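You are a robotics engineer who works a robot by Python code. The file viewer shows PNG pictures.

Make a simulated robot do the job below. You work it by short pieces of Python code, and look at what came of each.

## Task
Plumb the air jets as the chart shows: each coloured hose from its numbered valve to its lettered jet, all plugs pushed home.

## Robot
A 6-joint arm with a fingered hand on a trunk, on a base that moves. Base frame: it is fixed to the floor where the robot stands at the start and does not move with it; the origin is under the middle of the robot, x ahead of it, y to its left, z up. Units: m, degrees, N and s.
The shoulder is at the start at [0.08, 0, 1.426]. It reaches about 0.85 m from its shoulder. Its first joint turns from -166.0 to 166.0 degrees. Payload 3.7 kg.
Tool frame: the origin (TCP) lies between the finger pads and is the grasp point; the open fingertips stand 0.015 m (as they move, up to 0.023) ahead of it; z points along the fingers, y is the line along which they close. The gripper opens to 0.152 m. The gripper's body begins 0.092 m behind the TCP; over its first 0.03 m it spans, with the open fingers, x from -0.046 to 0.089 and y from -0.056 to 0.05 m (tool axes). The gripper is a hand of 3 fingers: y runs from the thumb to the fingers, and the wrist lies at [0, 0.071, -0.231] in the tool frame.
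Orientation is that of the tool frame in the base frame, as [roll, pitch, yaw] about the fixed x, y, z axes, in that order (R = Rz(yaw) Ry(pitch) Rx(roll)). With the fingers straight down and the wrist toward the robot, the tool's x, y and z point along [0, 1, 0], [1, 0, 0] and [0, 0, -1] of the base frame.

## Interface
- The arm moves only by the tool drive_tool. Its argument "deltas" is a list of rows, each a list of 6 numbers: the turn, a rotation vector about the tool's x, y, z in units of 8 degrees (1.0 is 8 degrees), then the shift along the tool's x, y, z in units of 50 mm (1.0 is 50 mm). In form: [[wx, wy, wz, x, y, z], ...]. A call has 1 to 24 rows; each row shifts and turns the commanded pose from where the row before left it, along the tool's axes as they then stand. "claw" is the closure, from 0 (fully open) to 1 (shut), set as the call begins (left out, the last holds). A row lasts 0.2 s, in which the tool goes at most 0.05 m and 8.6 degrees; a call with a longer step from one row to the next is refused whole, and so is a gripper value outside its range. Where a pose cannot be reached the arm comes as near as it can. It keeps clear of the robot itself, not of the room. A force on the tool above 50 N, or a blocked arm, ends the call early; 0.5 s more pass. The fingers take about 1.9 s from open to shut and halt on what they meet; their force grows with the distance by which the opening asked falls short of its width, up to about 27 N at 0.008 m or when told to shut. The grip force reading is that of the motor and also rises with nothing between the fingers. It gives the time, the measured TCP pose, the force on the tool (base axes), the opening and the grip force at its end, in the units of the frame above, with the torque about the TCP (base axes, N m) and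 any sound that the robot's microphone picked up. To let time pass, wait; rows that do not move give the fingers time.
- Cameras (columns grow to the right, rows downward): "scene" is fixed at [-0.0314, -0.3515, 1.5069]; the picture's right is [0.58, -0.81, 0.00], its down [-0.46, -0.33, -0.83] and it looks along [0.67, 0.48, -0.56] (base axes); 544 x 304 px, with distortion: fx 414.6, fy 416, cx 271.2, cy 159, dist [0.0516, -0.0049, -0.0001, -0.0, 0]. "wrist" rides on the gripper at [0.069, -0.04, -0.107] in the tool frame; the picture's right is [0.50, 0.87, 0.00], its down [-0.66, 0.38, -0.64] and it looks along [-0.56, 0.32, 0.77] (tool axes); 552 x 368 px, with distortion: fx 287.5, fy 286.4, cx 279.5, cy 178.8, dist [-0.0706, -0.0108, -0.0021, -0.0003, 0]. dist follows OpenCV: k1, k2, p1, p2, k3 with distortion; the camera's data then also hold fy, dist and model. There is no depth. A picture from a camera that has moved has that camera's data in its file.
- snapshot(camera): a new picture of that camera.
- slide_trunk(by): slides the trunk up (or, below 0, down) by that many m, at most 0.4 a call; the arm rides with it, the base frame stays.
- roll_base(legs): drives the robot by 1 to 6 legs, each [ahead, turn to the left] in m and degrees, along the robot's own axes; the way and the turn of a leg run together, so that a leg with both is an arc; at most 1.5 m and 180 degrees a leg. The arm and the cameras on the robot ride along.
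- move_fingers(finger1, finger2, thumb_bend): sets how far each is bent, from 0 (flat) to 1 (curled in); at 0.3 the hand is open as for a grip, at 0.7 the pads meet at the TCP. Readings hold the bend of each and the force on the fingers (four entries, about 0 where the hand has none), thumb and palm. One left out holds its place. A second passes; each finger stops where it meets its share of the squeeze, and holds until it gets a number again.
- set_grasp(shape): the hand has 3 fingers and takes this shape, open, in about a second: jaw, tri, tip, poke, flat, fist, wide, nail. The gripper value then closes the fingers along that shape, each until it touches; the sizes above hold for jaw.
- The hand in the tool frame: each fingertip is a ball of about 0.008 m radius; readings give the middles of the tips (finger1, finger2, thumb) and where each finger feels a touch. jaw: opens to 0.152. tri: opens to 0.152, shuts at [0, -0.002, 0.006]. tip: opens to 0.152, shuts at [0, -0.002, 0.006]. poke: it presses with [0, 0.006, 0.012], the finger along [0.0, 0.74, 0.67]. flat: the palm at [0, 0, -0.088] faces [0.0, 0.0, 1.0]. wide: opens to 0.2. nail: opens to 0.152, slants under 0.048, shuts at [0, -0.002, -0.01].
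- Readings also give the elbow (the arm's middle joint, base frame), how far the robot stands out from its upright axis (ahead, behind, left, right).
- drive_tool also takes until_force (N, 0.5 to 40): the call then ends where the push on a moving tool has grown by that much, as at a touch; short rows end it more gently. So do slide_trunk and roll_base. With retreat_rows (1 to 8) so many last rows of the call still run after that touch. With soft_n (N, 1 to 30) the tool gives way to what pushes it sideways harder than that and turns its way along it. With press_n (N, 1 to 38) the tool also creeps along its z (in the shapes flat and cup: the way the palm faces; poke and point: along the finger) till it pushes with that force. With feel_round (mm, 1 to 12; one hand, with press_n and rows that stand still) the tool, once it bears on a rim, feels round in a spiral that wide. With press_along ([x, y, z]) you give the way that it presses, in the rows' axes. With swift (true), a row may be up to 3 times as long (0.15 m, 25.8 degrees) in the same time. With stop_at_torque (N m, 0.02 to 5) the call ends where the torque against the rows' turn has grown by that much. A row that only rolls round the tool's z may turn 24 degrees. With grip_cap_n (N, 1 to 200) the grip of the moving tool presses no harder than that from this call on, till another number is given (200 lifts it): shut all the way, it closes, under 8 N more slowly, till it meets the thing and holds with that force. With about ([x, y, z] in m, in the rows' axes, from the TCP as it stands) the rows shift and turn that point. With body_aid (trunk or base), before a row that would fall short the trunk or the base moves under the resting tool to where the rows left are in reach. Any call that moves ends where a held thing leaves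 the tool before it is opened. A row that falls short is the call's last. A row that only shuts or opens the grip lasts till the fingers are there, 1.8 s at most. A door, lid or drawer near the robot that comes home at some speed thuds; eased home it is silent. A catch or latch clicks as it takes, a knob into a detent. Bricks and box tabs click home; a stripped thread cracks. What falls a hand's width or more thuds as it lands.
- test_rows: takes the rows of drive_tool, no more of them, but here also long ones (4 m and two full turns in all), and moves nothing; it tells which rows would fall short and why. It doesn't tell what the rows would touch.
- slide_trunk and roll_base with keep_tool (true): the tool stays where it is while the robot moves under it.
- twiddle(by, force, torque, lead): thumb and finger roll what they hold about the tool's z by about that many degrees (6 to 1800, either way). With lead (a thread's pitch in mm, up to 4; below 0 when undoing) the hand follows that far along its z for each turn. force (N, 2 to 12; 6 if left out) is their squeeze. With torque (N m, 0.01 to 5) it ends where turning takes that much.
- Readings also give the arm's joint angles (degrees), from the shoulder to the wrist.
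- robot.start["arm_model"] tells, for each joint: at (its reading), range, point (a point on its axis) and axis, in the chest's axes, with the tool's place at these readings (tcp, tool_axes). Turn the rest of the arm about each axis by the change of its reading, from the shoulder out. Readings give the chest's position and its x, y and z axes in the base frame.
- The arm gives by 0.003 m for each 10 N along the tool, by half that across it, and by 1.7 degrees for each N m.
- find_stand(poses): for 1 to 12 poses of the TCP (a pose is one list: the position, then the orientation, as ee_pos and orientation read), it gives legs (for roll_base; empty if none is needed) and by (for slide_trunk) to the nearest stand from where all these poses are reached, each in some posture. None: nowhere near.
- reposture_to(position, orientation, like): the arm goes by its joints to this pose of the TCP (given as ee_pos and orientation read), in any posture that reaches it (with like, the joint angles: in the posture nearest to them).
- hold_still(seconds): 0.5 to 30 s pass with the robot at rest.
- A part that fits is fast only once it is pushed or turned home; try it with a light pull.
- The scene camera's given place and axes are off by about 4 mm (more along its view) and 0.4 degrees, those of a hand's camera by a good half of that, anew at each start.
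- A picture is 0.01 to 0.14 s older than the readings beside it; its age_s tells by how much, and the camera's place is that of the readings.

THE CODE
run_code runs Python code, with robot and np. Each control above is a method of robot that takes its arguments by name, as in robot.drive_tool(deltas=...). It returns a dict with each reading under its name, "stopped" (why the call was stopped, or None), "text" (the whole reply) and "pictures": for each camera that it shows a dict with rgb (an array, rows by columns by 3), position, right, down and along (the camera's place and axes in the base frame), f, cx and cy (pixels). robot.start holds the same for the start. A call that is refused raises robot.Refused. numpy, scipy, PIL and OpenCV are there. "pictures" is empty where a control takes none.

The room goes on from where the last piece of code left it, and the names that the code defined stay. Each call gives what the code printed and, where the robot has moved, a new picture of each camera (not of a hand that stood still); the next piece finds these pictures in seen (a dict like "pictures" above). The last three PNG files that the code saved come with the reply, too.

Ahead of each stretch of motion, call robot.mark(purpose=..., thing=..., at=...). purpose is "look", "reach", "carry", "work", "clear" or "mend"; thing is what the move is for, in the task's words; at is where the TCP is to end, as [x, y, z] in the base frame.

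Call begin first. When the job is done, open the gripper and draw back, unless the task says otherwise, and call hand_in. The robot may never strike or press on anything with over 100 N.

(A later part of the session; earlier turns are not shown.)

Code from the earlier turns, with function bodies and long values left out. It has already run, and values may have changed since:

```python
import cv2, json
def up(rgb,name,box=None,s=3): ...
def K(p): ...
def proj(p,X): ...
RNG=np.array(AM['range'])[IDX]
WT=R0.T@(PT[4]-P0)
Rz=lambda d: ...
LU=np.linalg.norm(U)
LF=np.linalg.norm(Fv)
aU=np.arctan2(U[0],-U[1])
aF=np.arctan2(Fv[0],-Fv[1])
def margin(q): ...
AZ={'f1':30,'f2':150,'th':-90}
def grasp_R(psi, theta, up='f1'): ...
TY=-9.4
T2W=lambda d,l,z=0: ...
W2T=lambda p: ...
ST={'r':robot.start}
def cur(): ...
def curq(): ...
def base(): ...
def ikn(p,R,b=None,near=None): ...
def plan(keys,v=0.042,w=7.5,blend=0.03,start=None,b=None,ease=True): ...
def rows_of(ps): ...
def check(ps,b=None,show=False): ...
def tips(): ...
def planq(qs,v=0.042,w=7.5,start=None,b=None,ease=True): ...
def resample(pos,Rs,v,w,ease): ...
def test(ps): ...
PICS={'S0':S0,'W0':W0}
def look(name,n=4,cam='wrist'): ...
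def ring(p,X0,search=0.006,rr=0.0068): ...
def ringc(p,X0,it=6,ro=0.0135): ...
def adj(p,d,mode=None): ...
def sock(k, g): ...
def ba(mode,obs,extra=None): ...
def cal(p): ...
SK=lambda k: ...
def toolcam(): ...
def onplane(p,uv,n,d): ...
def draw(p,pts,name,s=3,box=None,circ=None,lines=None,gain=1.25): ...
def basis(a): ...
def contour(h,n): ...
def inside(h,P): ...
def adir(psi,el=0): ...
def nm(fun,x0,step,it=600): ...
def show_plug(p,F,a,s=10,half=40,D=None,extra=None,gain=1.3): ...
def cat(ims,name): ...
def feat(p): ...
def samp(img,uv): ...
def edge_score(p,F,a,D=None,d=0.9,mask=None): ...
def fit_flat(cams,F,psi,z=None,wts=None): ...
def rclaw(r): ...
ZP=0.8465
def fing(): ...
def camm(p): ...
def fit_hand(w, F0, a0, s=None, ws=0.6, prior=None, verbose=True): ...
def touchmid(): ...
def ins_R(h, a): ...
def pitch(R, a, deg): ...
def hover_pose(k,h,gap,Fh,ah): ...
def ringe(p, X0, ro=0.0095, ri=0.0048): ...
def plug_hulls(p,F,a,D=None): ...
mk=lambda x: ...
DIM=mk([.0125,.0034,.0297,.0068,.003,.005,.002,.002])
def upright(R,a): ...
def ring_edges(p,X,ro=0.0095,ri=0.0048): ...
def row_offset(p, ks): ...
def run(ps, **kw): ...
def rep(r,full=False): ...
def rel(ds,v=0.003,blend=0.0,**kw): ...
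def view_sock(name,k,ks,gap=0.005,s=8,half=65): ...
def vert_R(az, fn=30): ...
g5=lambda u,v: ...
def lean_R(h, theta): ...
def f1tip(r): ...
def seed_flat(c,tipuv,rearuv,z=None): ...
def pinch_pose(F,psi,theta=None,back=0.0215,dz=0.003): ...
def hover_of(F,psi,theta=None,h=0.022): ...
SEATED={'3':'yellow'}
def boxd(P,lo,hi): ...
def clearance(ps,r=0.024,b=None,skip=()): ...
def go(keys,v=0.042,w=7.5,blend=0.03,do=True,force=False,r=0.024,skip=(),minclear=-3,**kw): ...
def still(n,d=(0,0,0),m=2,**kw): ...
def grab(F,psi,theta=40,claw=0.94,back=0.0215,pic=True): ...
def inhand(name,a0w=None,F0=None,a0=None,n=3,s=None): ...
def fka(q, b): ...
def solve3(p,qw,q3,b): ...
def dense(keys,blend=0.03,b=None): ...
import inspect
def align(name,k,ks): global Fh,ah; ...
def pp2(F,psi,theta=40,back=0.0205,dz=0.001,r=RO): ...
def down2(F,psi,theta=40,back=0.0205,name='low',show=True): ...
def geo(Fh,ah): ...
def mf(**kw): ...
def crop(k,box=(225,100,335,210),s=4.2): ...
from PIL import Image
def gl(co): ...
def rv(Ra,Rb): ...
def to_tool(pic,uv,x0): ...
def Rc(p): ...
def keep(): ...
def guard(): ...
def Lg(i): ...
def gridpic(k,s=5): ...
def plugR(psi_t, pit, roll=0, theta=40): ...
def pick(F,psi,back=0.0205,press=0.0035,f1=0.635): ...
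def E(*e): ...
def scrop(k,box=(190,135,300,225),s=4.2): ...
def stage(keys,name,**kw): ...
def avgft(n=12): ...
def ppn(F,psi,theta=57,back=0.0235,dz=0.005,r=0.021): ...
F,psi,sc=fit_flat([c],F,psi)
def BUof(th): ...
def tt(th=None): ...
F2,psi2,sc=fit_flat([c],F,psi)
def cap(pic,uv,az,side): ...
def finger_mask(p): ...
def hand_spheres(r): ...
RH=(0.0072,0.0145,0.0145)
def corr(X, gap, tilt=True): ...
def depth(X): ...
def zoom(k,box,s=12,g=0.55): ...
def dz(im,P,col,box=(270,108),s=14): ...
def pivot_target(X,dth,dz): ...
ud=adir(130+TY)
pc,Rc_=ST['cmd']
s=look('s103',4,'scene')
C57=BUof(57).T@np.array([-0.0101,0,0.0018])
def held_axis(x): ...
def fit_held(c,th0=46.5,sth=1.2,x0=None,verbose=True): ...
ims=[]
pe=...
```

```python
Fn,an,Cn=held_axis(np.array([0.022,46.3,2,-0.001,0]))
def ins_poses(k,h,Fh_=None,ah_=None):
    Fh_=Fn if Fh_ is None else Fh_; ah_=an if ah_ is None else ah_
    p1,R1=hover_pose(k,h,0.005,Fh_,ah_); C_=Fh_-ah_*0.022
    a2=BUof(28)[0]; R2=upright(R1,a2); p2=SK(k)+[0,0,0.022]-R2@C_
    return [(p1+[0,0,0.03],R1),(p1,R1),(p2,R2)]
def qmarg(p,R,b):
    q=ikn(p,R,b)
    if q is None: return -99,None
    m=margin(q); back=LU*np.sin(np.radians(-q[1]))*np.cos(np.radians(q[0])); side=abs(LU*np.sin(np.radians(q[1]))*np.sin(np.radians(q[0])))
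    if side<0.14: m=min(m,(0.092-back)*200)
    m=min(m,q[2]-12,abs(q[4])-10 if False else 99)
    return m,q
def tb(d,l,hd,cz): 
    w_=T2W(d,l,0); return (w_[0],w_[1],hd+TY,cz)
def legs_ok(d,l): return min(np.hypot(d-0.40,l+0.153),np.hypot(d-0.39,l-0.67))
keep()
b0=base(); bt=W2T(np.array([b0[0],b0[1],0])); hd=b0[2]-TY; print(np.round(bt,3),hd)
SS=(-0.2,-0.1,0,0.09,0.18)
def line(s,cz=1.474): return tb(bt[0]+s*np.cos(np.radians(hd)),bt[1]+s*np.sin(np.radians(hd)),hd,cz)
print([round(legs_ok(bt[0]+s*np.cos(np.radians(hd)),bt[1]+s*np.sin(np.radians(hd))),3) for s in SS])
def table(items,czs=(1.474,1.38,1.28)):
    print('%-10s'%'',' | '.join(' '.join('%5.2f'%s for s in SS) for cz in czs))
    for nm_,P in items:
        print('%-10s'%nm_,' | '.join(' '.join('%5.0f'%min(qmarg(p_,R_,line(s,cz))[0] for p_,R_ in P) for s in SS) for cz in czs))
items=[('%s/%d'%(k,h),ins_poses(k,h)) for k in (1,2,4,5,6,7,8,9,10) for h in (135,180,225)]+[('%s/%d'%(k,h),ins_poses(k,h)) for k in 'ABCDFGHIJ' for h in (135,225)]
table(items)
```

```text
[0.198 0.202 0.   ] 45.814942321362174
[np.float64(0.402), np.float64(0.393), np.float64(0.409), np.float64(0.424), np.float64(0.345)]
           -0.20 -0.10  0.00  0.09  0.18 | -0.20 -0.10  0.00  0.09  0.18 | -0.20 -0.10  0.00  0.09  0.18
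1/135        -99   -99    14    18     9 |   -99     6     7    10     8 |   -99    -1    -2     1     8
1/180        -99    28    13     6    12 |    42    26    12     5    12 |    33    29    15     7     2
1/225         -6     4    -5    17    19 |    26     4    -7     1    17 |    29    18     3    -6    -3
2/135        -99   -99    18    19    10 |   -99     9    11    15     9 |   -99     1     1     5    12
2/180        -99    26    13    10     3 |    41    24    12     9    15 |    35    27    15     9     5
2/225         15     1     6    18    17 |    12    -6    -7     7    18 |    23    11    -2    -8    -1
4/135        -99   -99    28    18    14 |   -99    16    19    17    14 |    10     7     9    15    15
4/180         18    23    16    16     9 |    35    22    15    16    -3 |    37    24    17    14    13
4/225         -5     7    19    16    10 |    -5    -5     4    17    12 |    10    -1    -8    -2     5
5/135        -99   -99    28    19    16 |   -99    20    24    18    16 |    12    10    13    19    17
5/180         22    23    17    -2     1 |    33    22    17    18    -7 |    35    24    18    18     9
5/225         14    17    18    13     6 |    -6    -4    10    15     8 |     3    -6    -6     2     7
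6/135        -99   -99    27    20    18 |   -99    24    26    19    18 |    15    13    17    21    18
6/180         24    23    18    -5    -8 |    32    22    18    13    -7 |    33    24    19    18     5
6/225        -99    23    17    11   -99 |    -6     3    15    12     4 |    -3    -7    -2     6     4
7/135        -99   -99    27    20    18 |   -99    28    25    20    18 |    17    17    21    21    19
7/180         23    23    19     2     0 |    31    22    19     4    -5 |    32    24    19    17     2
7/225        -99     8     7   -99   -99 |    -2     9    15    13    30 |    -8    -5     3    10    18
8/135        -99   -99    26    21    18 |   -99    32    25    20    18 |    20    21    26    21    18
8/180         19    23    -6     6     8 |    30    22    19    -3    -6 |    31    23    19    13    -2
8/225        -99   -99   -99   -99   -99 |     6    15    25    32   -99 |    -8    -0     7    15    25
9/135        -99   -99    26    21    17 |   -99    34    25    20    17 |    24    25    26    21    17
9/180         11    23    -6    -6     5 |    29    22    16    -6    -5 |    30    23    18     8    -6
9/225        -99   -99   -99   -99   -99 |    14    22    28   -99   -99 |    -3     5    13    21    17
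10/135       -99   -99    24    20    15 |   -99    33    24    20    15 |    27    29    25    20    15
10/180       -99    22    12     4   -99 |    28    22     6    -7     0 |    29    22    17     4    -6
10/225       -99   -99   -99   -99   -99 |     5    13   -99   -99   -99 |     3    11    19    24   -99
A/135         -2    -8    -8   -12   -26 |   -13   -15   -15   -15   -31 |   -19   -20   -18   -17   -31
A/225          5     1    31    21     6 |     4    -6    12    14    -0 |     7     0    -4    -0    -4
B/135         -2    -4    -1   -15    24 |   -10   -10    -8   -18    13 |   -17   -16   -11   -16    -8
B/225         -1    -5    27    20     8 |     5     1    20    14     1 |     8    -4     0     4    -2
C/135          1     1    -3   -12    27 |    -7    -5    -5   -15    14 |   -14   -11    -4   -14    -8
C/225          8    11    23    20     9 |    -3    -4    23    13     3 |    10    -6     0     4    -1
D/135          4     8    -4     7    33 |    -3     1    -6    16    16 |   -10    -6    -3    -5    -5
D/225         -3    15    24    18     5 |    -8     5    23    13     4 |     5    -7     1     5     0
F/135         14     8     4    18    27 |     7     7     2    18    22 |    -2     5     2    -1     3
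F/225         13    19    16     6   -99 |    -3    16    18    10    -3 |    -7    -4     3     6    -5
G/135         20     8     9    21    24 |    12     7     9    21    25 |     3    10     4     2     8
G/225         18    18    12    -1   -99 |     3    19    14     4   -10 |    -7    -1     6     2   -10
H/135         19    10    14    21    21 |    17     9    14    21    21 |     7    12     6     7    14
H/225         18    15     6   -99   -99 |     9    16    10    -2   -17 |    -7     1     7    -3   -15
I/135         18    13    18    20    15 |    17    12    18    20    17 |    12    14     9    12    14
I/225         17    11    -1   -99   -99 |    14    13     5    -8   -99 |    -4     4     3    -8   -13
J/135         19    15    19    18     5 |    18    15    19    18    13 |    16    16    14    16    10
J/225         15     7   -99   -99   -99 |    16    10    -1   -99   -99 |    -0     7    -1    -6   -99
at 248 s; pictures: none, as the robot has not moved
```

```python
MAP={1:'C',2:'A',3:'E',4:'B',5:'G',6:'D',7:'I',8:'F',9:'J',10:'H'}
COL={1:'red',2:'blue',3:'yellow',4:'green',5:'white',6:'black',7:'orange',8:'purple',9:'pink',10:'teal'}
def arch(A_,B_,L=0.52,n=27):
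    A_=A_+[0,0,0.03];B_=B_+[0,0,0.03]; t=np.linspace(0,1,n)[:,None]; lo,hi=0.05,0.6
    for i in range(25):
        h=(lo+hi)/2; P=(1-t)**3*A_+3*(1-t)**2*t*(A_+[0,0,h])+3*(1-t)*t*t*(B_+[0,0,h])+t**3*B_
        if np.linalg.norm(np.diff(P,axis=0),axis=1).sum()>L: hi=h
        else: lo=h
    return P
ARCH={k:arch(SK(k),SK(j)) for k,j in MAP.items()}
print(ARCH[3][:,2].max())
cs=cal(PICS['s103']); im=cv2.resize(cs['rgb'],None,fx=3,fy=3,interpolation=cv2.INTER_CUBIC).copy()
for k,P in ARCH.items():
    uv=(np.array(proj(cs,P))+0.5)*3; cv2.polylines(im,[uv.astype(np.int32)],False,(255,0,255) if k==3 else (255,255,255),1)
def armpts(p,R,b,q=None):
    q=ikn(p,R,b) if q is None else q
    sh=np.array([b[0]+0.08*np.cos(np.radians(b[2])),b[1]+0.08*np.sin(np.radians(b[2])),b[3]])
    az=np.radians(b[2]-q[0]); e=np.array([np.cos(az),np.sin(az),0]); t=np.radians(q[1]+ELO)
    return sh,sh+LU*(e*np.sin(t)-np.array([0,0,np.cos(t)])),p+R@WT
ELO=0
pe,Re=cur(); sh,el,wr=armpts(pe,Re,base()); print(sh,el,ST['r']['elbow'],wr,np.linalg.norm(wr-np.array(ST['r']['elbow'])),aU,aF,WT)
cat([im],'a.png')
```

```text
1.1186265379024074
[0.2928 0.2146 1.4732] [0.1605 0.2272 1.157 ] [0.1943, 0.2253, 1.1456] [0.4559 0.199  1.132 ] 0.2632744660565067 0.10222159153438752 -0.13327704002487975 [ 0.      0.0706 -0.2306]
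at 248 s; pictures: a.png
```

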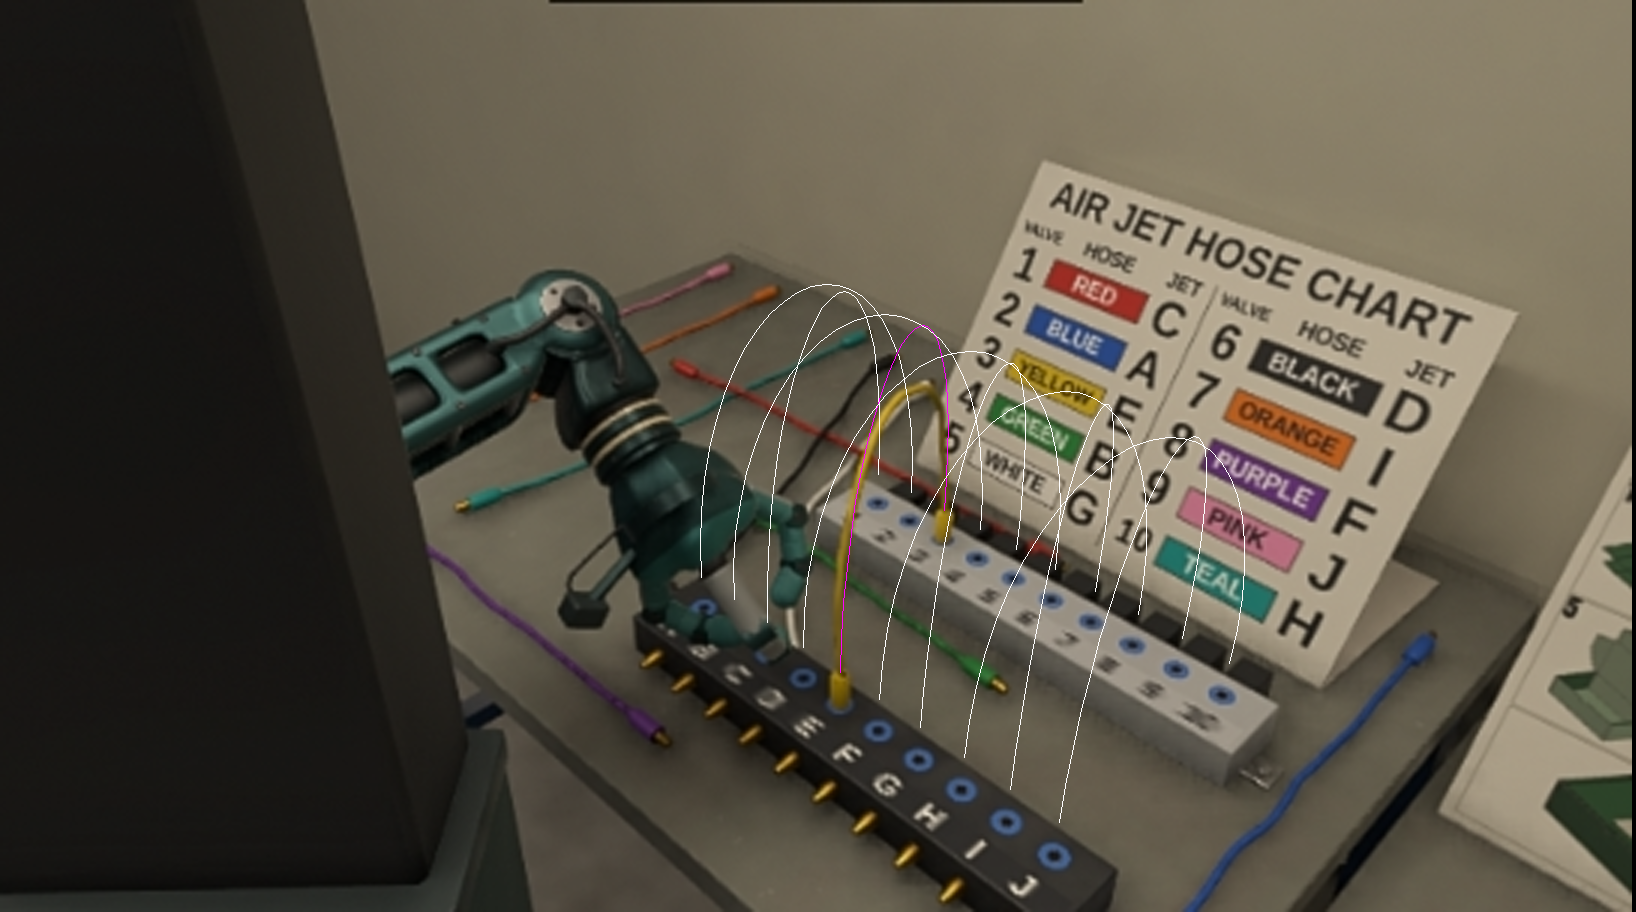

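```python
ELO=np.degrees(aU)
for L_ in (0.41,0.42,0.43,0.44,0.45):
    P=arch(SK(3),SK('E'),L_); uv=(np.array(proj(cs,P))+0.5)*3; print(L_,round(P[:,2].max(),3),np.round(uv[np.argmin(uv[:,1])]))
HL=0.43
ARCH={k:arch(SK(k),SK(j),HL) for k,j in MAP.items()}
def allsph(p,R,b,r,q=None):
    N,C,Rr=hand_spheres(r); C=p+C@R.T; N=list(N); Rr=list(Rr); C=list(C)
    sh,el,wr=armpts(p,R,b,q)
    for u in (0.2,0.4,0.6,0.8): N.append('fore'); C.append(wr+(el-wr)*u); Rr.append(0.047)
    N.append('elbow'); C.append(el); Rr.append(0.06)
    return N,np.array(C),np.array(Rr)
def soft(p,R,b,done,r=RH,q=None):
    N,C,Rr=allsph(p,R,b,r,q); worst=(-0.1,None,None)
    for k in done:
        D=np.linalg.norm(C[:,None]-ARCH[k][None],axis=2); pen=Rr[:,None]+0.003-D; i,j=np.unravel_index(np.argmax(pen),pen.shape)
        if pen[i,j]>worst[0]: worst=(pen[i,j],N[i],k)
    return worst
keep()
def rate(k,h,b,done):
    m=99;w=(-0.1,None,None)
    for p_,R_ in ins_poses(k,h)[1:]:
        m_,q=qmarg(p_,R_,b); m=min(m,m_)
        if q is None: return -99,w
        w_=soft(p_,R_,b,done,q=q); w=max(w,w_,key=lambda t:t[0])
    return m,w
STANDS={'now':line(0),'now38':line(0,1.38),'b1':line(-0.1),'b1_38':line(-0.1,1.38),'b2_38':line(-0.2,1.38),'f09':line(0.09),'R':tb(0.04,-0.1,30,1.40),'R47':tb(0.06,-0.05,30,1.474)}
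def best_for(k,done,hs=(120,135,150,210,225,240,255),n=4):
    out=[]
    for sn,b in STANDS.items():
        for h in hs:
            m,w=rate(k,h,b,done)
            if m>5: out.append((round(w[0]*1e3),sn,h,round(m),w[1],w[2]))
    out.sort(key=lambda t:t[0]); return out[:n]
print('left to right'); done=[3]
for k in (4,5,6,7,8,9,10,2,1):
    print(k,best_for(k,done)); done.append(k)
print('right to left'); done=[3]
for k in (10,9,8,7,6,5,4):
    print(k,best_for(k,done)); done.append(k)
```

```text
0.41 1.056 [923. 401.]
0.42 1.062 [924. 394.]
0.43 1.067 [924. 388.]
0.44 1.073 [925. 381.]
0.45 1.079 [925. 374.]
left to right
4 [(-23, 'b1_38', 255, 30, 'f2', 3), (-23, 'b2_38', 255, 16, 'f2', 3), (-23, 'R', 255, 15, 'f2', 3), (-16, 'b1', 240, 22, 'f2', 3)]
5 [(-23, 'now38', 255, 34, 'f2', 4), (-23, 'b1_38', 255, 30, 'f2', 4), (-23, 'R', 255, 19, 'f2', 4), (-16, 'now', 240, 14, 'f2', 4)]
6 [(-23, 'b1_38', 255, 7, 'f2', 5), (-23, 'R', 255, 18, 'f2', 5), (-16, 'b2_38', 240, 18, 'f2', 5), (-16, 'R47', 240, 5, 'f2', 5)]
7 [(-23, 'R', 255, 11, 'f2', 6), (-16, 'now38', 240, 33, 'f2', 6), (-16, 'b1_38', 240, 29, 'f2', 6), (-16, 'b2_38', 240, 22, 'f2', 6)]
8 [(-7, 'b1_38', 240, 16, 'fore', 7), (15, 'now38', 225, 25, 'wrist', 7), (15, 'b1_38', 225, 15, 'wrist', 7), (15, 'b2_38', 225, 6, 'wrist', 7)]
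9 [(-16, 'R', 240, 12, 'f2', 8), (-8, 'b1_38', 225, 22, 'f2', 8), (-8, 'b2_38', 225, 14, 'f2', 8), (-8, 'R', 225, 5, 'f2', 8)]
10 [(-16, 'R', 240, 19, 'f2', 9), (-6, 'b1_38', 225, 13, 'fore', 9), (26, 'now38', 210, 19, 'wrist', 9), (26, 'b1_38', 210, 5, 'wrist', 9)]
2 [(-19, 'f09', 120, 13, 'th', 3), (-11, 'now', 135, 21, 'th', 3), (-11, 'now38', 135, 11, 'th', 3), (-11, 'b1_38', 135, 12, 'th', 3)]
1 [(-19, 'f09', 120, 8, 'th', 2), (-11, 'now', 135, 17, 'th', 2), (-11, 'now38', 135, 7, 'th', 2), (-11, 'b1_38', 135, 10, 'th', 2)]
right to left
10 [(-100, 'b1_38', 210, 5, None, None), (-100, 'b1_38', 225, 13, None, None), (-100, 'R', 210, 22, None, None), (-100, 'R', 240, 19, None, None)]
9 [(18, 'now38', 225, 28, 'palm', 10), (18, 'b1_38', 225, 22, 'palm', 10), (18, 'b2_38', 225, 14, 'palm', 10), (18, 'R', 225, 5, 'palm', 10)]
8 [(28, 'b1_38', 240, 16, 'wrist', 9), (32, 'now', 135, 28, 'wrist', 3), (32, 'now', 210, 18, 'wrist', 10), (32, 'now38', 210, 6, 'wrist', 10)]
7 [(23, 'now', 120, 26, 'flange', 3), (23, 'now38', 120, 21, 'flange', 3), (23, 'b1_38', 120, 18, 'flange', 3), (23, 'f09', 120, 26, 'flange', 3)]
6 [(16, 'now', 150, 22, 'flange', 3), (16, 'now38', 150, 20, 'flange', 3), (16, 'b1', 150, 35, 'flange', 3), (16, 'b1_38', 150, 31, 'flange', 3)]
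5 [(15, 'now', 135, 30, 'palm', 3), (15, 'now38', 135, 24, 'palm', 3), (15, 'b1_38', 135, 20, 'palm', 3), (15, 'f09', 135, 20, 'palm', 3)]
4 [(13, 'now', 150, 23, 'palm', 3), (13, 'now38', 150, 20, 'palm', 3), (13, 'b1', 150, 32, 'palm', 3), (13, 'b1_38', 150, 28, 'palm', 3)]
at 248 s; pictures: none, as the robot has not moved
```

```python
hs=(105,120,135,150,165,195,210,225,240,255)
for k,done in ((4,[3,6]),(5,[3,4,6]),(2,[1,3,4,5,6]),(1,[3,4]),(7,[3,4,5,6,8]),(5,[3,4,8]),(6,[3,4,5,8]),(9,[5,6,7,8,10]),(7,[5,6,10]),(8,[5,6,7,10])):
    print(k,done,best_for(k,done,hs,3))
for k,done in (('B',[3]),('G',[3,4]),('D',[3,4,5]),('I',[3,5,6]),('F',[3,5,6,7]),('J',[5,7,8]),('H',[5,7,8,9]),('A',[3,4,6]),('C',[2,3,4,6])):
    print(k,done,best_for(k,done,(120,135,150,210,225,240),5))
```

```text
4 [3, 6] [(7, 'now', 165, 18, 'palm', 3), (7, 'now38', 165, 16, 'palm', 3), (7, 'b1', 165, 30, 'palm', 3)]
5 [3, 4, 6] [(18, 'now', 225, 18, 'palm', 6), (18, 'now38', 225, 10, 'palm', 6), (18, 'b1', 225, 17, 'palm', 6)]
2 [1, 3, 4, 5, 6] [(7, 'now', 165, 18, 'palm', 1), (7, 'now38', 165, 16, 'palm', 1), (7, 'b1', 165, 36, 'palm', 1)]
1 [3, 4] [(-48, 'f09', 120, 8, 'th', 3), (-38, 'now', 135, 17, 'th', 3), (-38, 'now38', 135, 7, 'th', 3)]
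7 [3, 4, 5, 6, 8] [(18, 'now', 225, 7, 'palm', 8), (18, 'now38', 225, 15, 'palm', 8), (18, 'b1', 225, 8, 'palm', 8)]
5 [3, 4, 8] [(20, 'now', 150, 22, 'flange', 4), (20, 'now38', 150, 20, 'flange', 4), (20, 'b1', 150, 34, 'flange', 4)]
6 [3, 4, 5, 8] [(19, 'now', 195, 13, 'wrist', 8), (19, 'b1', 195, 23, 'wrist', 8), (19, 'b1_38', 195, 21, 'wrist', 8)]
9 [5, 6, 7, 8, 10] [(18, 'now38', 225, 28, 'palm', 10), (18, 'b1_38', 225, 22, 'palm', 10), (18, 'b2_38', 225, 14, 'palm', 10)]
7 [5, 6, 10] [(20, 'now', 150, 23, 'flange', 6), (20, 'now38', 150, 21, 'flange', 6), (20, 'b1', 150, 33, 'flange', 6)]
8 [5, 6, 7, 10] [(19, 'b1', 195, 23, 'wrist', 10), (19, 'b1_38', 195, 11, 'wrist', 10), (19, 'b2_38', 195, 28, 'wrist', 10)]
B [3] [(-58, 'b1', 150, 11, 'th', 3), (-26, 'now', 210, 17, 'cam', 3), (-26, 'f09', 210, 23, 'cam', 3), (-26, 'R', 210, 18, 'cam', 3), (-26, 'R47', 210, 11, 'cam', 3)]
G [3, 4] [(-46, 'now', 240, 6, 'f2', 3), (-46, 'now38', 240, 9, 'f2', 3), (-46, 'b1', 240, 14, 'f2', 3), (-46, 'b1_38', 240, 16, 'f2', 3), (-46, 'b2_38', 240, 18, 'f2', 3)]
D [3, 4, 5] [(-3, 'b1', 135, 10, 'f2', 4), (-3, 'b2_38', 150, 10, 'th', 3), (-3, 'f09', 135, 7, 'f2', 4), (-3, 'f09', 150, 32, 'th', 3), (-3, 'R47', 150, 7, 'th', 3)]
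I [3, 5, 6] [(-46, 'now38', 240, 6, 'f2', 5), (-46, 'b1', 240, 13, 'f2', 5), (-46, 'b1_38', 240, 10, 'f2', 5), (-46, 'b2_38', 240, 16, 'f2', 5), (-46, 'R', 240, 7, 'f2', 5)]
F [3, 5, 6, 7] [(0, 'now', 225, 16, 'th', 5), (0, 'now38', 225, 18, 'th', 5), (0, 'b1', 225, 19, 'th', 5), (0, 'b1_38', 225, 16, 'th', 5), (0, 'f09', 225, 6, 'th', 5)]
J [5, 7, 8] [(-16, 'b1_38', 240, 11, 'f2', 7), (-16, 'b2_38', 240, 14, 'f2', 7), (-16, 'R', 240, 13, 'f2', 7), (-16, 'R47', 240, 19, 'f2', 7), (-8, 'b1', 225, 7, 'f2', 7)]
H [5, 7, 8, 9] [(1, 'now', 225, 6, 'th', 9), (1, 'now38', 225, 10, 'th', 9), (1, 'b1', 225, 15, 'th', 9), (1, 'b1_38', 225, 16, 'th', 9), (1, 'b2_38', 225, 9, 'th', 9)]
A [3, 4, 6] [(-3, 'b1', 150, 6, 'th', 4), (3, 'now', 225, 31, 'th', 4), (3, 'now38', 225, 12, 'th', 4), (3, 'f09', 225, 23, 'th', 4), (3, 'R', 225, 18, 'th', 4)]
C [2, 3, 4, 6] [(3, 'now', 225, 23, 'th', 6), (3, 'now38', 225, 23, 'th', 6), (3, 'b1', 225, 11, 'th', 6), (3, 'f09', 225, 22, 'th', 6), (3, 'R', 225, 9, 'th', 6)]
at 248 s; pictures: none, as the robot has not moved
```

```python
def pick_poses(d,l,ps_t,hs=(0,0.03)):
    p,R=ppn(T2W(d,l,ZP),ps_t+TY,57); return [(p+[0,0,h],R) for h in hs]
keep()
items=[('greenL',pick_poses(0.62,0.54,90)),('redL',pick_poses(0.762,0.575,90)),('blackF',pick_poses(0.92,0.45,0)),('whiteF',pick_poses(0.9,0.38,0)),('tealN',pick_poses(0.462,0.532,172)),('tealF',pick_poses(0.93,0.5,0)),('orangeN',pick_poses(0.49,0.657,180)),('pinkN',pick_poses(0.49,0.732,180)),('purpleL',pick_poses(0.404,0.66,90)),('purpleR',pick_poses(0.399,0.21,-90)),('blueN',pick_poses(0.425,-0.162,180)),('blueF',pick_poses(0.87,-0.162,0)),
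('front0',pick_poses(0.36,0.05,180)),('front-',pick_poses(0.36,-0.1,190)),('frontL',pick_poses(0.36,0.12,160)),('left',pick_poses(0.5,0.5,90)),('left110',pick_poses(0.45,0.5,110))]
table(items)
```

```text
-0.20 -0.10  0.00  0.09  0.18 | -0.20 -0.10  0.00  0.09  0.18 | -0.20 -0.10  0.00  0.09  0.18
greenL       -99   -99   -99     1    -5 |   -99   -99    -8   -18   -25 |   -99    -7   -25   -36   -44
redL         -99   -99   -99   -99   -99 |   -99   -99   -99   -99   -14 |   -99   -99   -99   -18   -32
blackF       -99   -99   -99   -99    21 |   -99   -99   -99    27    25 |   -99   -99   -99    21     9
whiteF       -99   -99   -99   -99    31 |   -99   -99   -99    30    19 |   -99   -99    28    14     3
tealN        -99   -99   -99    -3    -6 |   -99   -99   -14   -22   -25 |   -99   -14   -33   -41   -45
tealF        -99   -99   -99   -99   -99 |   -99   -99   -99   -99    30 |   -99   -99   -99    27    14
orangeN      -99   -99   -99   -99    -1 |   -99   -99   -99    -9   -21 |   -99   -99   -99   -29   -40
pinkN        -99   -99   -99   -99   -99 |   -99   -99   -99   -99   -15 |   -99   -99   -99   -17   -35
purpleL      -99   -99    17    14    -2 |   -99     7    -0    -1    -3 |     8    -9   -16   -18   -16
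purpleR       -0    -2   -17    21    -2 |    -7    -7   -19     9    -2 |     2     4   -16   -13   -11
blueN        -99   -99   -99   -99   -99 |    14     2    -8    -3     1 |     3    -8    -1     7    13
blueF        -99   -99   -99   -99   -99 |   -99   -99   -99   -99   -99 |   -99   -99   -99   -99   -99
front0        20    18    11    -7     5 |     3    10    -0    -3    14 |   -12    -8    -7     8    15
front-        16     1    -5    10     1 |     4    -7     5    12     4 |    -8     1    13    10     2
frontL         8    12    16    17    -0 |   -10    -5     5     5    -7 |   -26   -21   -13    -6     2
left         -99    12     1    -4    -6 |   -99    -9   -18   -23   -26 |   -11   -25   -35   -42   -49
left110      -99     6    -4    -7    -6 |   -99   -15   -24   -27   -27 |   -18   -33   -43   -49   -52
at 248 s; pictures: none, as the robot has not moved
```

```python
ST['top']='th'
def BUof(th,top=None):
    top=top or ST['top']; t=np.radians(th); e1=Rz(AZ[top])@np.array([1.,0,0]); z=np.array([0,0,1.])
    n_=np.array([0.5,-0.866,0]) if top=='f1' else np.array([1.,0,0])
    return np.array([np.sin(t)*e1+np.cos(t)*z,n_,np.cos(t)*e1-np.sin(t)*z])
def held_axis(x,top=None):
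    B=BUof(x[1],top); a_=B[0]*np.cos(np.radians(x[2]))+B[1]*np.sin(np.radians(x[2])); C_=BUof(57,top).T@np.array([-0.0101,0,0.0018])+B[1]*x[3]+B[2]*x[4]
    return C_+a_*x[0],a_,C_
def ppn(F,psi,theta=57,back=0.0235,dz=0.0035,r=0.021,top=None):
    top=top or ST['top']; R=grasp_R(psi,theta,top); a_=adir(psi); Q=Rz(AZ[top])
    p=F-a_*back-R@Q@np.array([-0.0075,0,-0.010]); p[2]=F[2]+dz-(R@Q@np.array([-r/2,0,-0.010]))[2]
    return p,R
def ins_poses(k,h,Fh_=None,ah_=None,top=None):
    if Fh_ is None: Fh_,ah_,_=held_axis(np.array([0.022,46.3,0,0,0]),top)
    p1,R1=hover_pose(k,h,0.005,Fh_,ah_); C_=Fh_-ah_*0.022
    a2=BUof(28,top)[0]; R2=upright(R1,a2); p2=SK(k)+[0,0,0.022]-R2@C_
    return [(p1+[0,0,0.03],R1),(p1,R1),(p2,R2)]
def rh(top=None): return (0.0072,0.0145,0.0145) if (top or ST['top'])=='f1' else (0.0145,0.0145,0.0072)
keep(); RH=rh()
p_,R_=ppn(T2W(0.62,0.54,ZP),90+TY); print(np.round(R_@BUof(57).T,2))
p_,R_=ins_poses(4,225)[1]; print(np.round(R_@BUof(46.3).T,2), np.round(W2T(R_@WT),3))
items=[('greenL',pick_poses(0.62,0.54,90)),('greenR',pick_poses(0.615,0.11,-90)),('redL',pick_poses(0.762,0.575,90)),('blackF',pick_poses(0.92,0.45,0)),('whiteF',pick_poses(0.9,0.38,0)),('tealN',pick_poses(0.462,0.532,172)),('tealF',pick_poses(0.93,0.5,0)),('orangeN',pick_poses(0.49,0.657,180)),('orangeF',pick_poses(0.95,0.657,0)),('pinkN',pick_poses(0.49,0.732,180)),('purpleL',pick_poses(0.404,0.66,90)),('blueN',pick_poses(0.425,-0.162,180)),('blueF',pick_poses(0.87,-0.162,0)),
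('frontL',pick_poses(0.36,0.12,160)),('left',pick_poses(0.5,0.5,90)),('left110',pick_poses(0.42,0.4,110))]
items+=[('%s/%d'%(k,h),ins_poses(k,h)) for k in (1,4,7,10) for h in (135,180,225,260)]+[('%s/%d'%(k,h),ins_poses(k,h)) for k in 'ADGJ' for h in (135,225)]
table(items)
```

```text
[[ 0.16  0.99  0.  ]
 [ 0.99 -0.16  0.  ]
 [-0.    0.    1.  ]]
[[-0.   -0.58 -0.81]
 [-0.    0.81 -0.58]
 [-1.   -0.    0.  ]] [-0.083 -0.083  0.21 ]
           -0.20 -0.10  0.00  0.09  0.18 | -0.20 -0.10  0.00  0.09  0.18 | -0.20 -0.10  0.00  0.09  0.18
greenL       -99   -99    15    22    15 |   -99    22    32    19    12 |   -99    39    29    20     8
greenR       -99   -99    24    21    16 |   -99    12    17    18    14 |     6     6    11    19    15
redL         -99   -99   -99   -99   -99 |   -99   -99   -99    32    23 |   -99   -99    28    27    17
blackF       -99   -99   -99   -99    24 |   -99   -99   -99    42    18 |   -99   -99    37    18     5
whiteF       -99   -99   -99   -99    -6 |   -99   -99    20    17    -4 |   -99   -99    18     4    -6
tealN        -99   -99   -99   -99   -21 |   -99   -99   -17   -26   -33 |   -99   -99   -27   -31   -36
tealF        -99   -99   -99   -99    19 |   -99   -99   -99    29    31 |   -99   -99    13    28    15
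orangeN      -99   -99   -99   -99   -99 |   -99   -99   -99   -99   -21 |   -99   -99   -99   -23   -26
orangeF      -99   -99   -99   -99   -99 |   -99   -99   -99   -99    24 |   -99   -99   -99   -99    42
pinkN        -99   -99   -99   -99   -99 |   -99   -99   -99   -99   -11 |   -99   -99   -99   -99   -19
purpleL      -99    30    13    -3   -14 |    30    29     9    -7   -19 |    44    30    11    -7   -20
blueN        -99   -99   -99   -99   -99 |   -99   -99   -99   -99   -99 |   -99   -99   -99   -99   -99
blueF        -99   -99   -99   -99   -99 |   -99   -99   -99   -99   -99 |   -99   -99   -99   -99   -99
frontL       -99   -99   -25   -18    -7 |   -41   -50   -45   -33   -20 |   -54   -64   -50   -36   -24
left         -99    30    14     7    -1 |    41    25    10     5    -9 |    43    26    12     5   -14
left110      -99    16     1   -16   -31 |    20     9    -6   -27   -49 |    14     4   -10   -29   -53
1/135        -99    21    18    12     8 |   -99     9    -2    -8   -12 |     7    -9   -21   -29   -34
1/180        -99    24    13     9     9 |    13     1    -8   -11   -11 |    -2   -18   -27   -32   -33
1/225        -99    27    19    17    16 |   -99     6    -1    -3    -4 |     1   -12   -20   -22   -25
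1/260        -99   -99    25    20    17 |   -99    14     5     0    -3 |    12    -4   -13   -19   -22
4/135        -99    27    17    12    10 |     7     6    -3    -8   -10 |     1   -13   -22   -28   -30
4/180        -99    24    15    13    14 |    15     1    -5    -7    -6 |    -6   -18   -24   -26   -25
4/225        -99    20    24    19    13 |    12    10     4     2     1 |     1    -9   -14   -17   -17
4/260        -99   -99     6    24    21 |   -99    18    10     7     6 |    14    -0    -8   -11   -12
7/135        -99   -99    22    18    17 |   -99     8     0    -3    -3 |     1   -11   -19   -22   -22
7/180        -99    12    21    16    11 |    16     6     2     2     5 |    -3   -13   -17   -17   -14
7/225        -99   -99    13     5   -99 |   -99    16    12    12    15 |     5    -2    -6    -6    -4
7/260        -99   -99   -99   -99   -99 |   -99   -99   -99   -99   -99 |   -99    11     5     4     9
10/135       -99   -99   -99   -99   -99 |   -99    16    11    10    14 |     4    -4    -9   -10    -6
10/180       -99   -99   -99   -99   -99 |   -99    17    15    16   -99 |     4    -2    -4    -2     3
10/225       -99   -99   -99   -99   -99 |   -99   -99   -99   -99   -99 |   -99    11    11    12   -99
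10/260       -99   -99   -99   -99   -99 |   -99   -99   -99   -99   -99 |   -99   -99   -99   -99   -99
A/135         19    12    -5    -9    12 |    -1    -6    -9    -9    -9 |   -21   -29   -34   -38   -39
A/225         11    10    10    14    11 |    -8   -10    -7    -7   -10 |   -29   -33   -32   -35   -36
D/135         14     8     6     8     8 |    -6   -11   -13   -14   -13 |   -26   -33   -38   -39   -37
D/225         13    14    13    12    12 |    -7    -6    -7    -8    -7 |   -27   -28   -31   -31   -28
G/135         12     8     7     8    11 |    -8   -12   -13   -12    -9 |   -29   -34   -36   -34   -30
G/225         18    16    14     7    -5 |    -2    -4    -4    -2    -3 |   -22   -24   -24   -21   -15
J/135         13    11    11     9    -1 |    -7    -9    -9    -5    -0 |   -27   -29   -28   -24   -17
J/225         18    12    26   -99   -99 |     3     3     6    13   -99 |   -16   -16   -12    -6     7
at 248 s; pictures: none, as the robot has not moved
```

```python
import inspect, time
s=look('s200',6,'scene')
w=look('w200',4,'wrist')
print(s['rgb'].shape, type(s))
up(s['rgb'],'a.png',None,3)
up(w['rgb'],'b.png',None,2)
```

```text
(304, 544, 3) <class 'dict'>
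at 248 s; pictures: a.png, b.png
```

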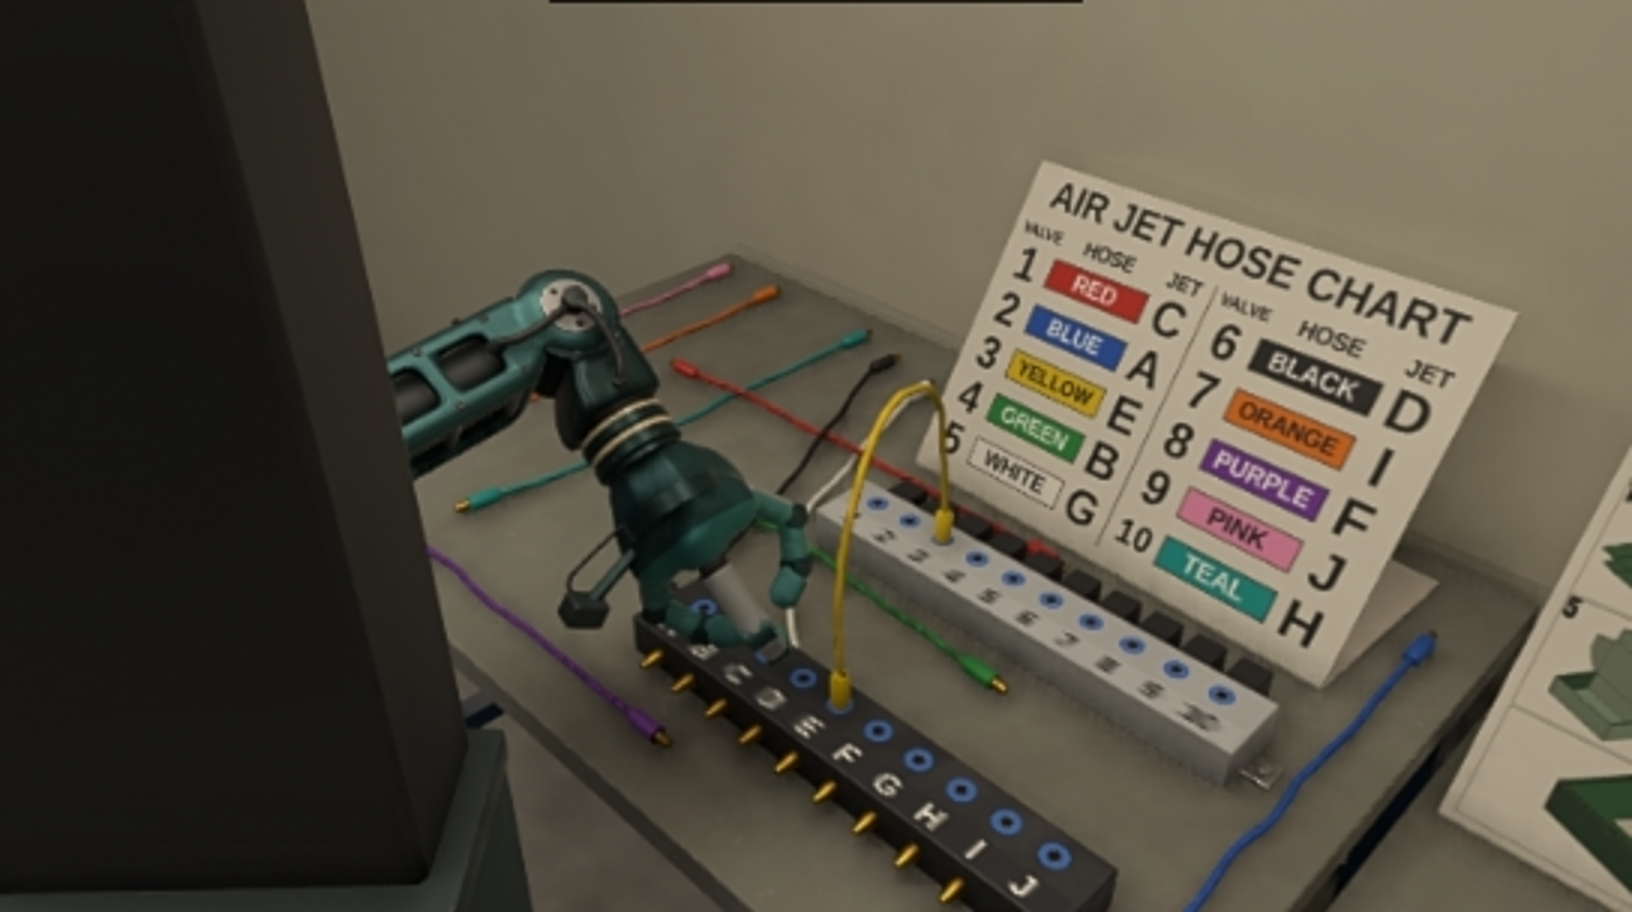

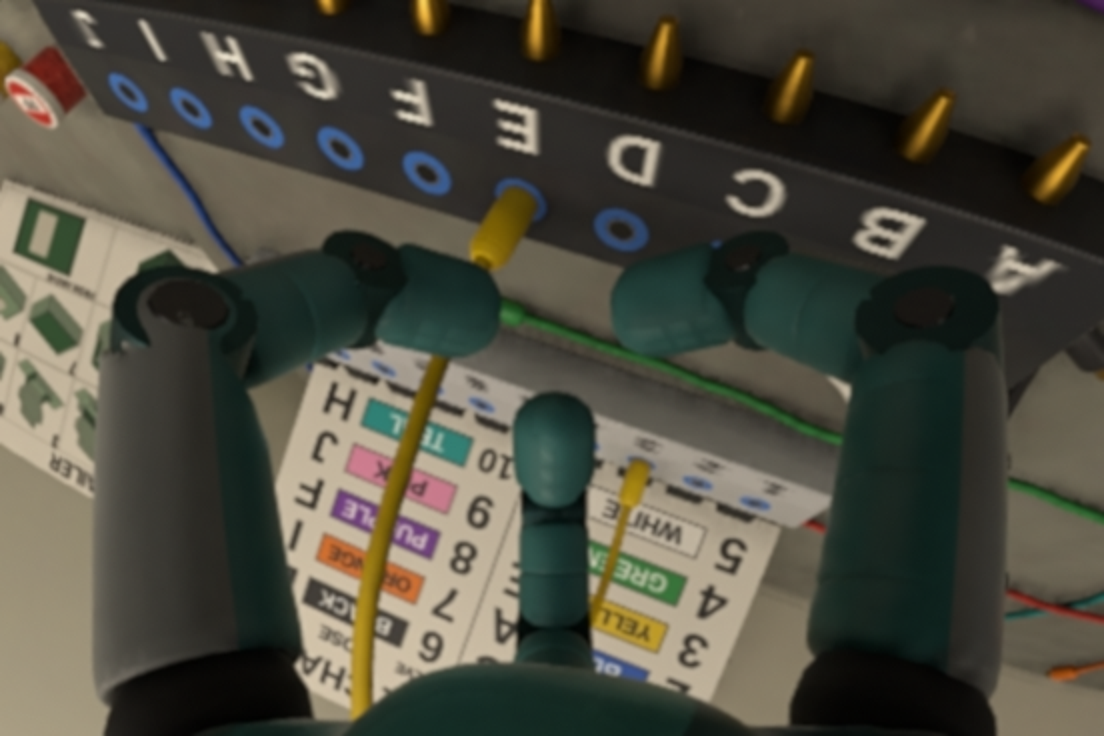

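```python
print(np.round(curq()), base(), np.round(RNG))
```

```text
[ 42. -23. 117. -55. -97. -57.] (0.2284, 0.1671, np.float64(36.414942321362176), 1.4732) [[-164.  164.]
 [ -66.  124.]
 [   2.  147.]
 [-164.  164.]
 [-115.   55.]
 [-172.  172.]]
at 248 s; pictures: none, as the robot has not moved
```

```python
def tortho(p,z=0.846,d0=0.33,d1=1.02,l0=-0.25,l1=0.82,res=0.0007,name=None,gain=1.35,grid=0.1):
    ds=np.arange(d1,d0,-res); ls=np.arange(l1,l0,-res)
    D_,L_=np.meshgrid(ds,ls,indexing='ij')
    P=np.stack([D_,L_,np.full_like(D_,z)],-1).reshape(-1,3)@Rz(TY).T
    c=(P-p['position'])@Rc(p)
    n=c[:,:2]/np.maximum(c[:,2:],1e-4); r2=(n**2).sum(1); d=p['dist']
    k=1+d[0]*r2+d[1]*r2**2
    u=p['f']*(n[:,0]*k+2*d[2]*n[:,0]*n[:,1]+d[3]*(r2+2*n[:,0]**2))+p['cx']; v=p['fy']*(n[:,1]*k+d[2]*(r2+2*n[:,1]**2)+2*d[3]*n[:,0]*n[:,1])+p['cy']
    u[(r2>2.2)|(c[:,2]<0)]=-10
    im=cv2.remap(p['rgb'],u.reshape(D_.shape).astype(np.float32),v.reshape(D_.shape).astype(np.float32),cv2.INTER_CUBIC)
    im=np.clip(im.astype(float)*gain,0,255).astype(np.uint8); ov=im.copy()
    for x in np.arange(np.ceil(d0/grid)*grid,d1,grid):
        r=int(round((d1-x)/res)); cv2.line(ov,(0,r),(im.shape[1],r),(255,255,255),1)
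        for o in (im,ov): cv2.putText(o,'%.2f'%x,(2,r-2),0,0.45,(255,255,0),1)
    for y in np.arange(np.ceil(l0/grid)*grid,l1,grid):
        r=int(round((l1-y)/res)); cv2.line(ov,(r,0),(r,im.shape[0]),(255,255,255),1)
        for o in (im,ov): cv2.putText(o,'%.2f'%y,(r+2,12),0,0.45,(255,255,0),1)
    im=cv2.addWeighted(im,0.8,ov,0.2,0)
    if name: Image.fromarray(im).save(name)
    return im
print(T2W(1,0,0),Rz(TY)@[1,0,0])
tortho(cal(s),name='a.png');
print([k for k in PICS if PICS[k]['f']>400][-15:], list(PICS)[:10])
```

```text
[ 0.9866 -0.1633  0.    ] [ 0.9866 -0.1633  0.    ]
['S13', 'S14', 'S15', 'S28', 'S31', 'S33', 's100', 's101', 'se0', 'se1', 'se2', 'se3', 's102', 's103', 's200'] ['S0', 'W0', 'W1', 'S1', 'W2', 'S2', 'W3', 'S3', 'W4', 'W5']
at 248 s; pictures: a.png
```

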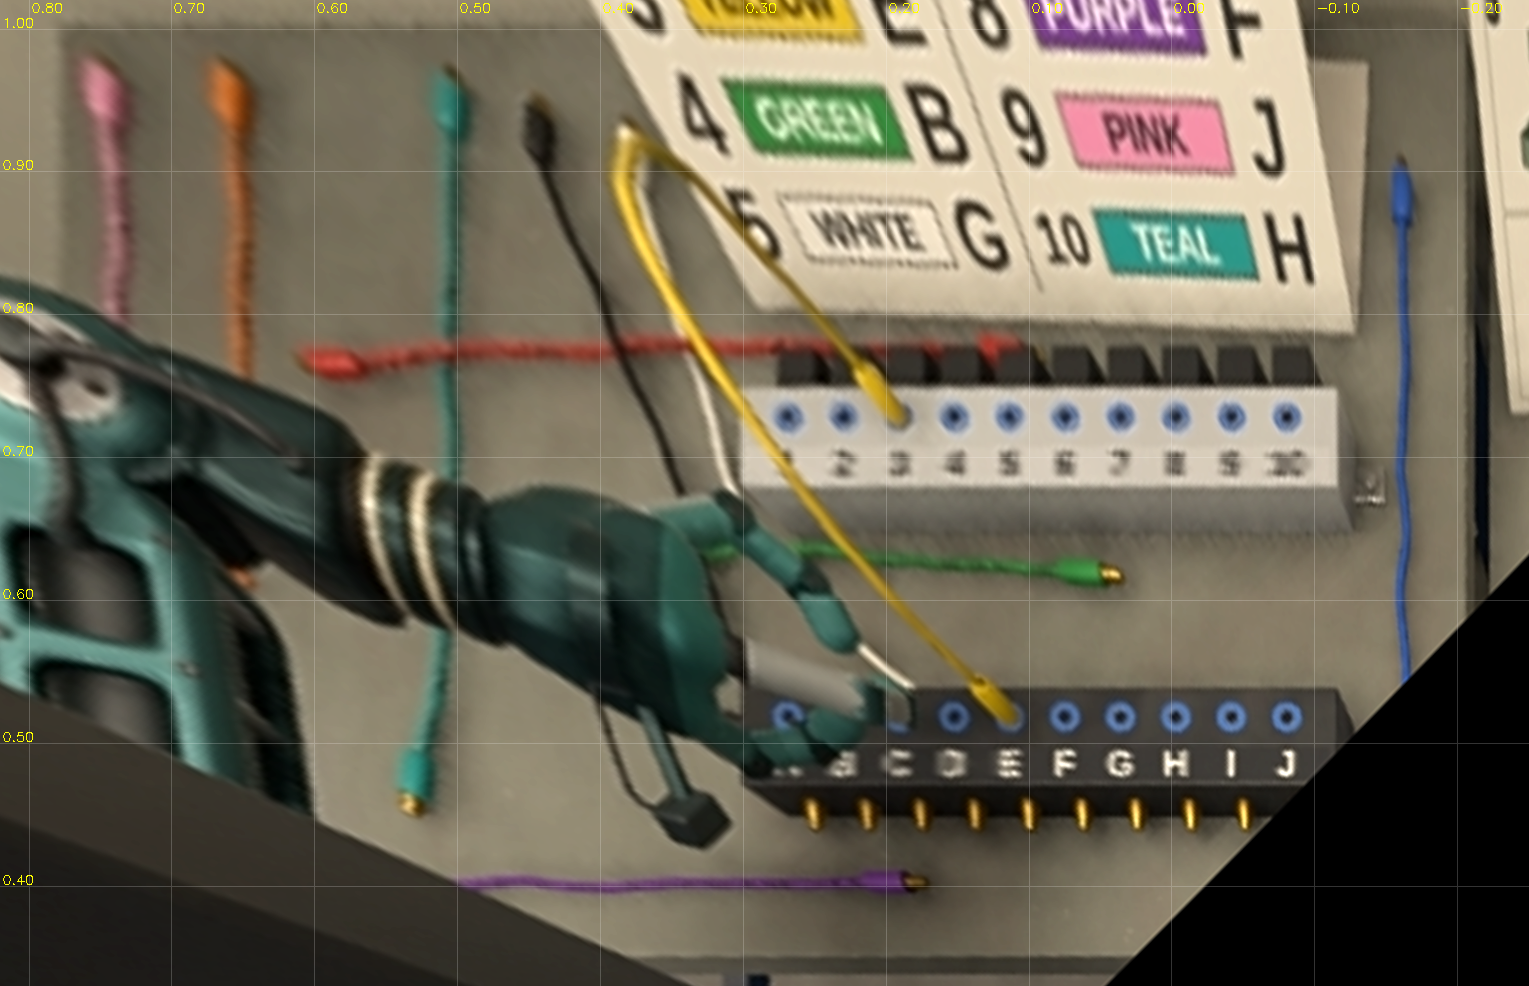

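```python
ks=[k for k in PICS if PICS[k]['f']>400]; print(ks)
def sc_(k,box=(110,70,400,304),s=1.8):
    im=PICS[k]['rgb'][box[1]:box[3],box[0]:box[2]]; im=cv2.resize(np.clip(im*1.3,0,255).astype(np.uint8),None,fx=s,fy=s,interpolation=cv2.INTER_CUBIC); cv2.putText(im,k,(5,20),0,0.7,(255,255,0),2); return im
sel=ks[-15:-3]
Image.fromarray(np.vstack([np.hstack([sc_(k) for k in sel[i:i+3]]) for i in (0,3)])).save('a.png')
Image.fromarray(np.vstack([np.hstack([sc_(k) for k in sel[i:i+3]]) for i in (6,9)])).save('b.png')
```

```text
['S0', 'S1', 'S2', 'S3', 'S5', 'S6', 'S7', 'S8', 'S11', 'S13', 'S14', 'S15', 'S28', 'S31', 'S33', 's100', 's101', 'se0', 'se1', 'se2', 'se3', 's102', 's103', 's200']
at 248 s; pictures: a.png, b.png
```

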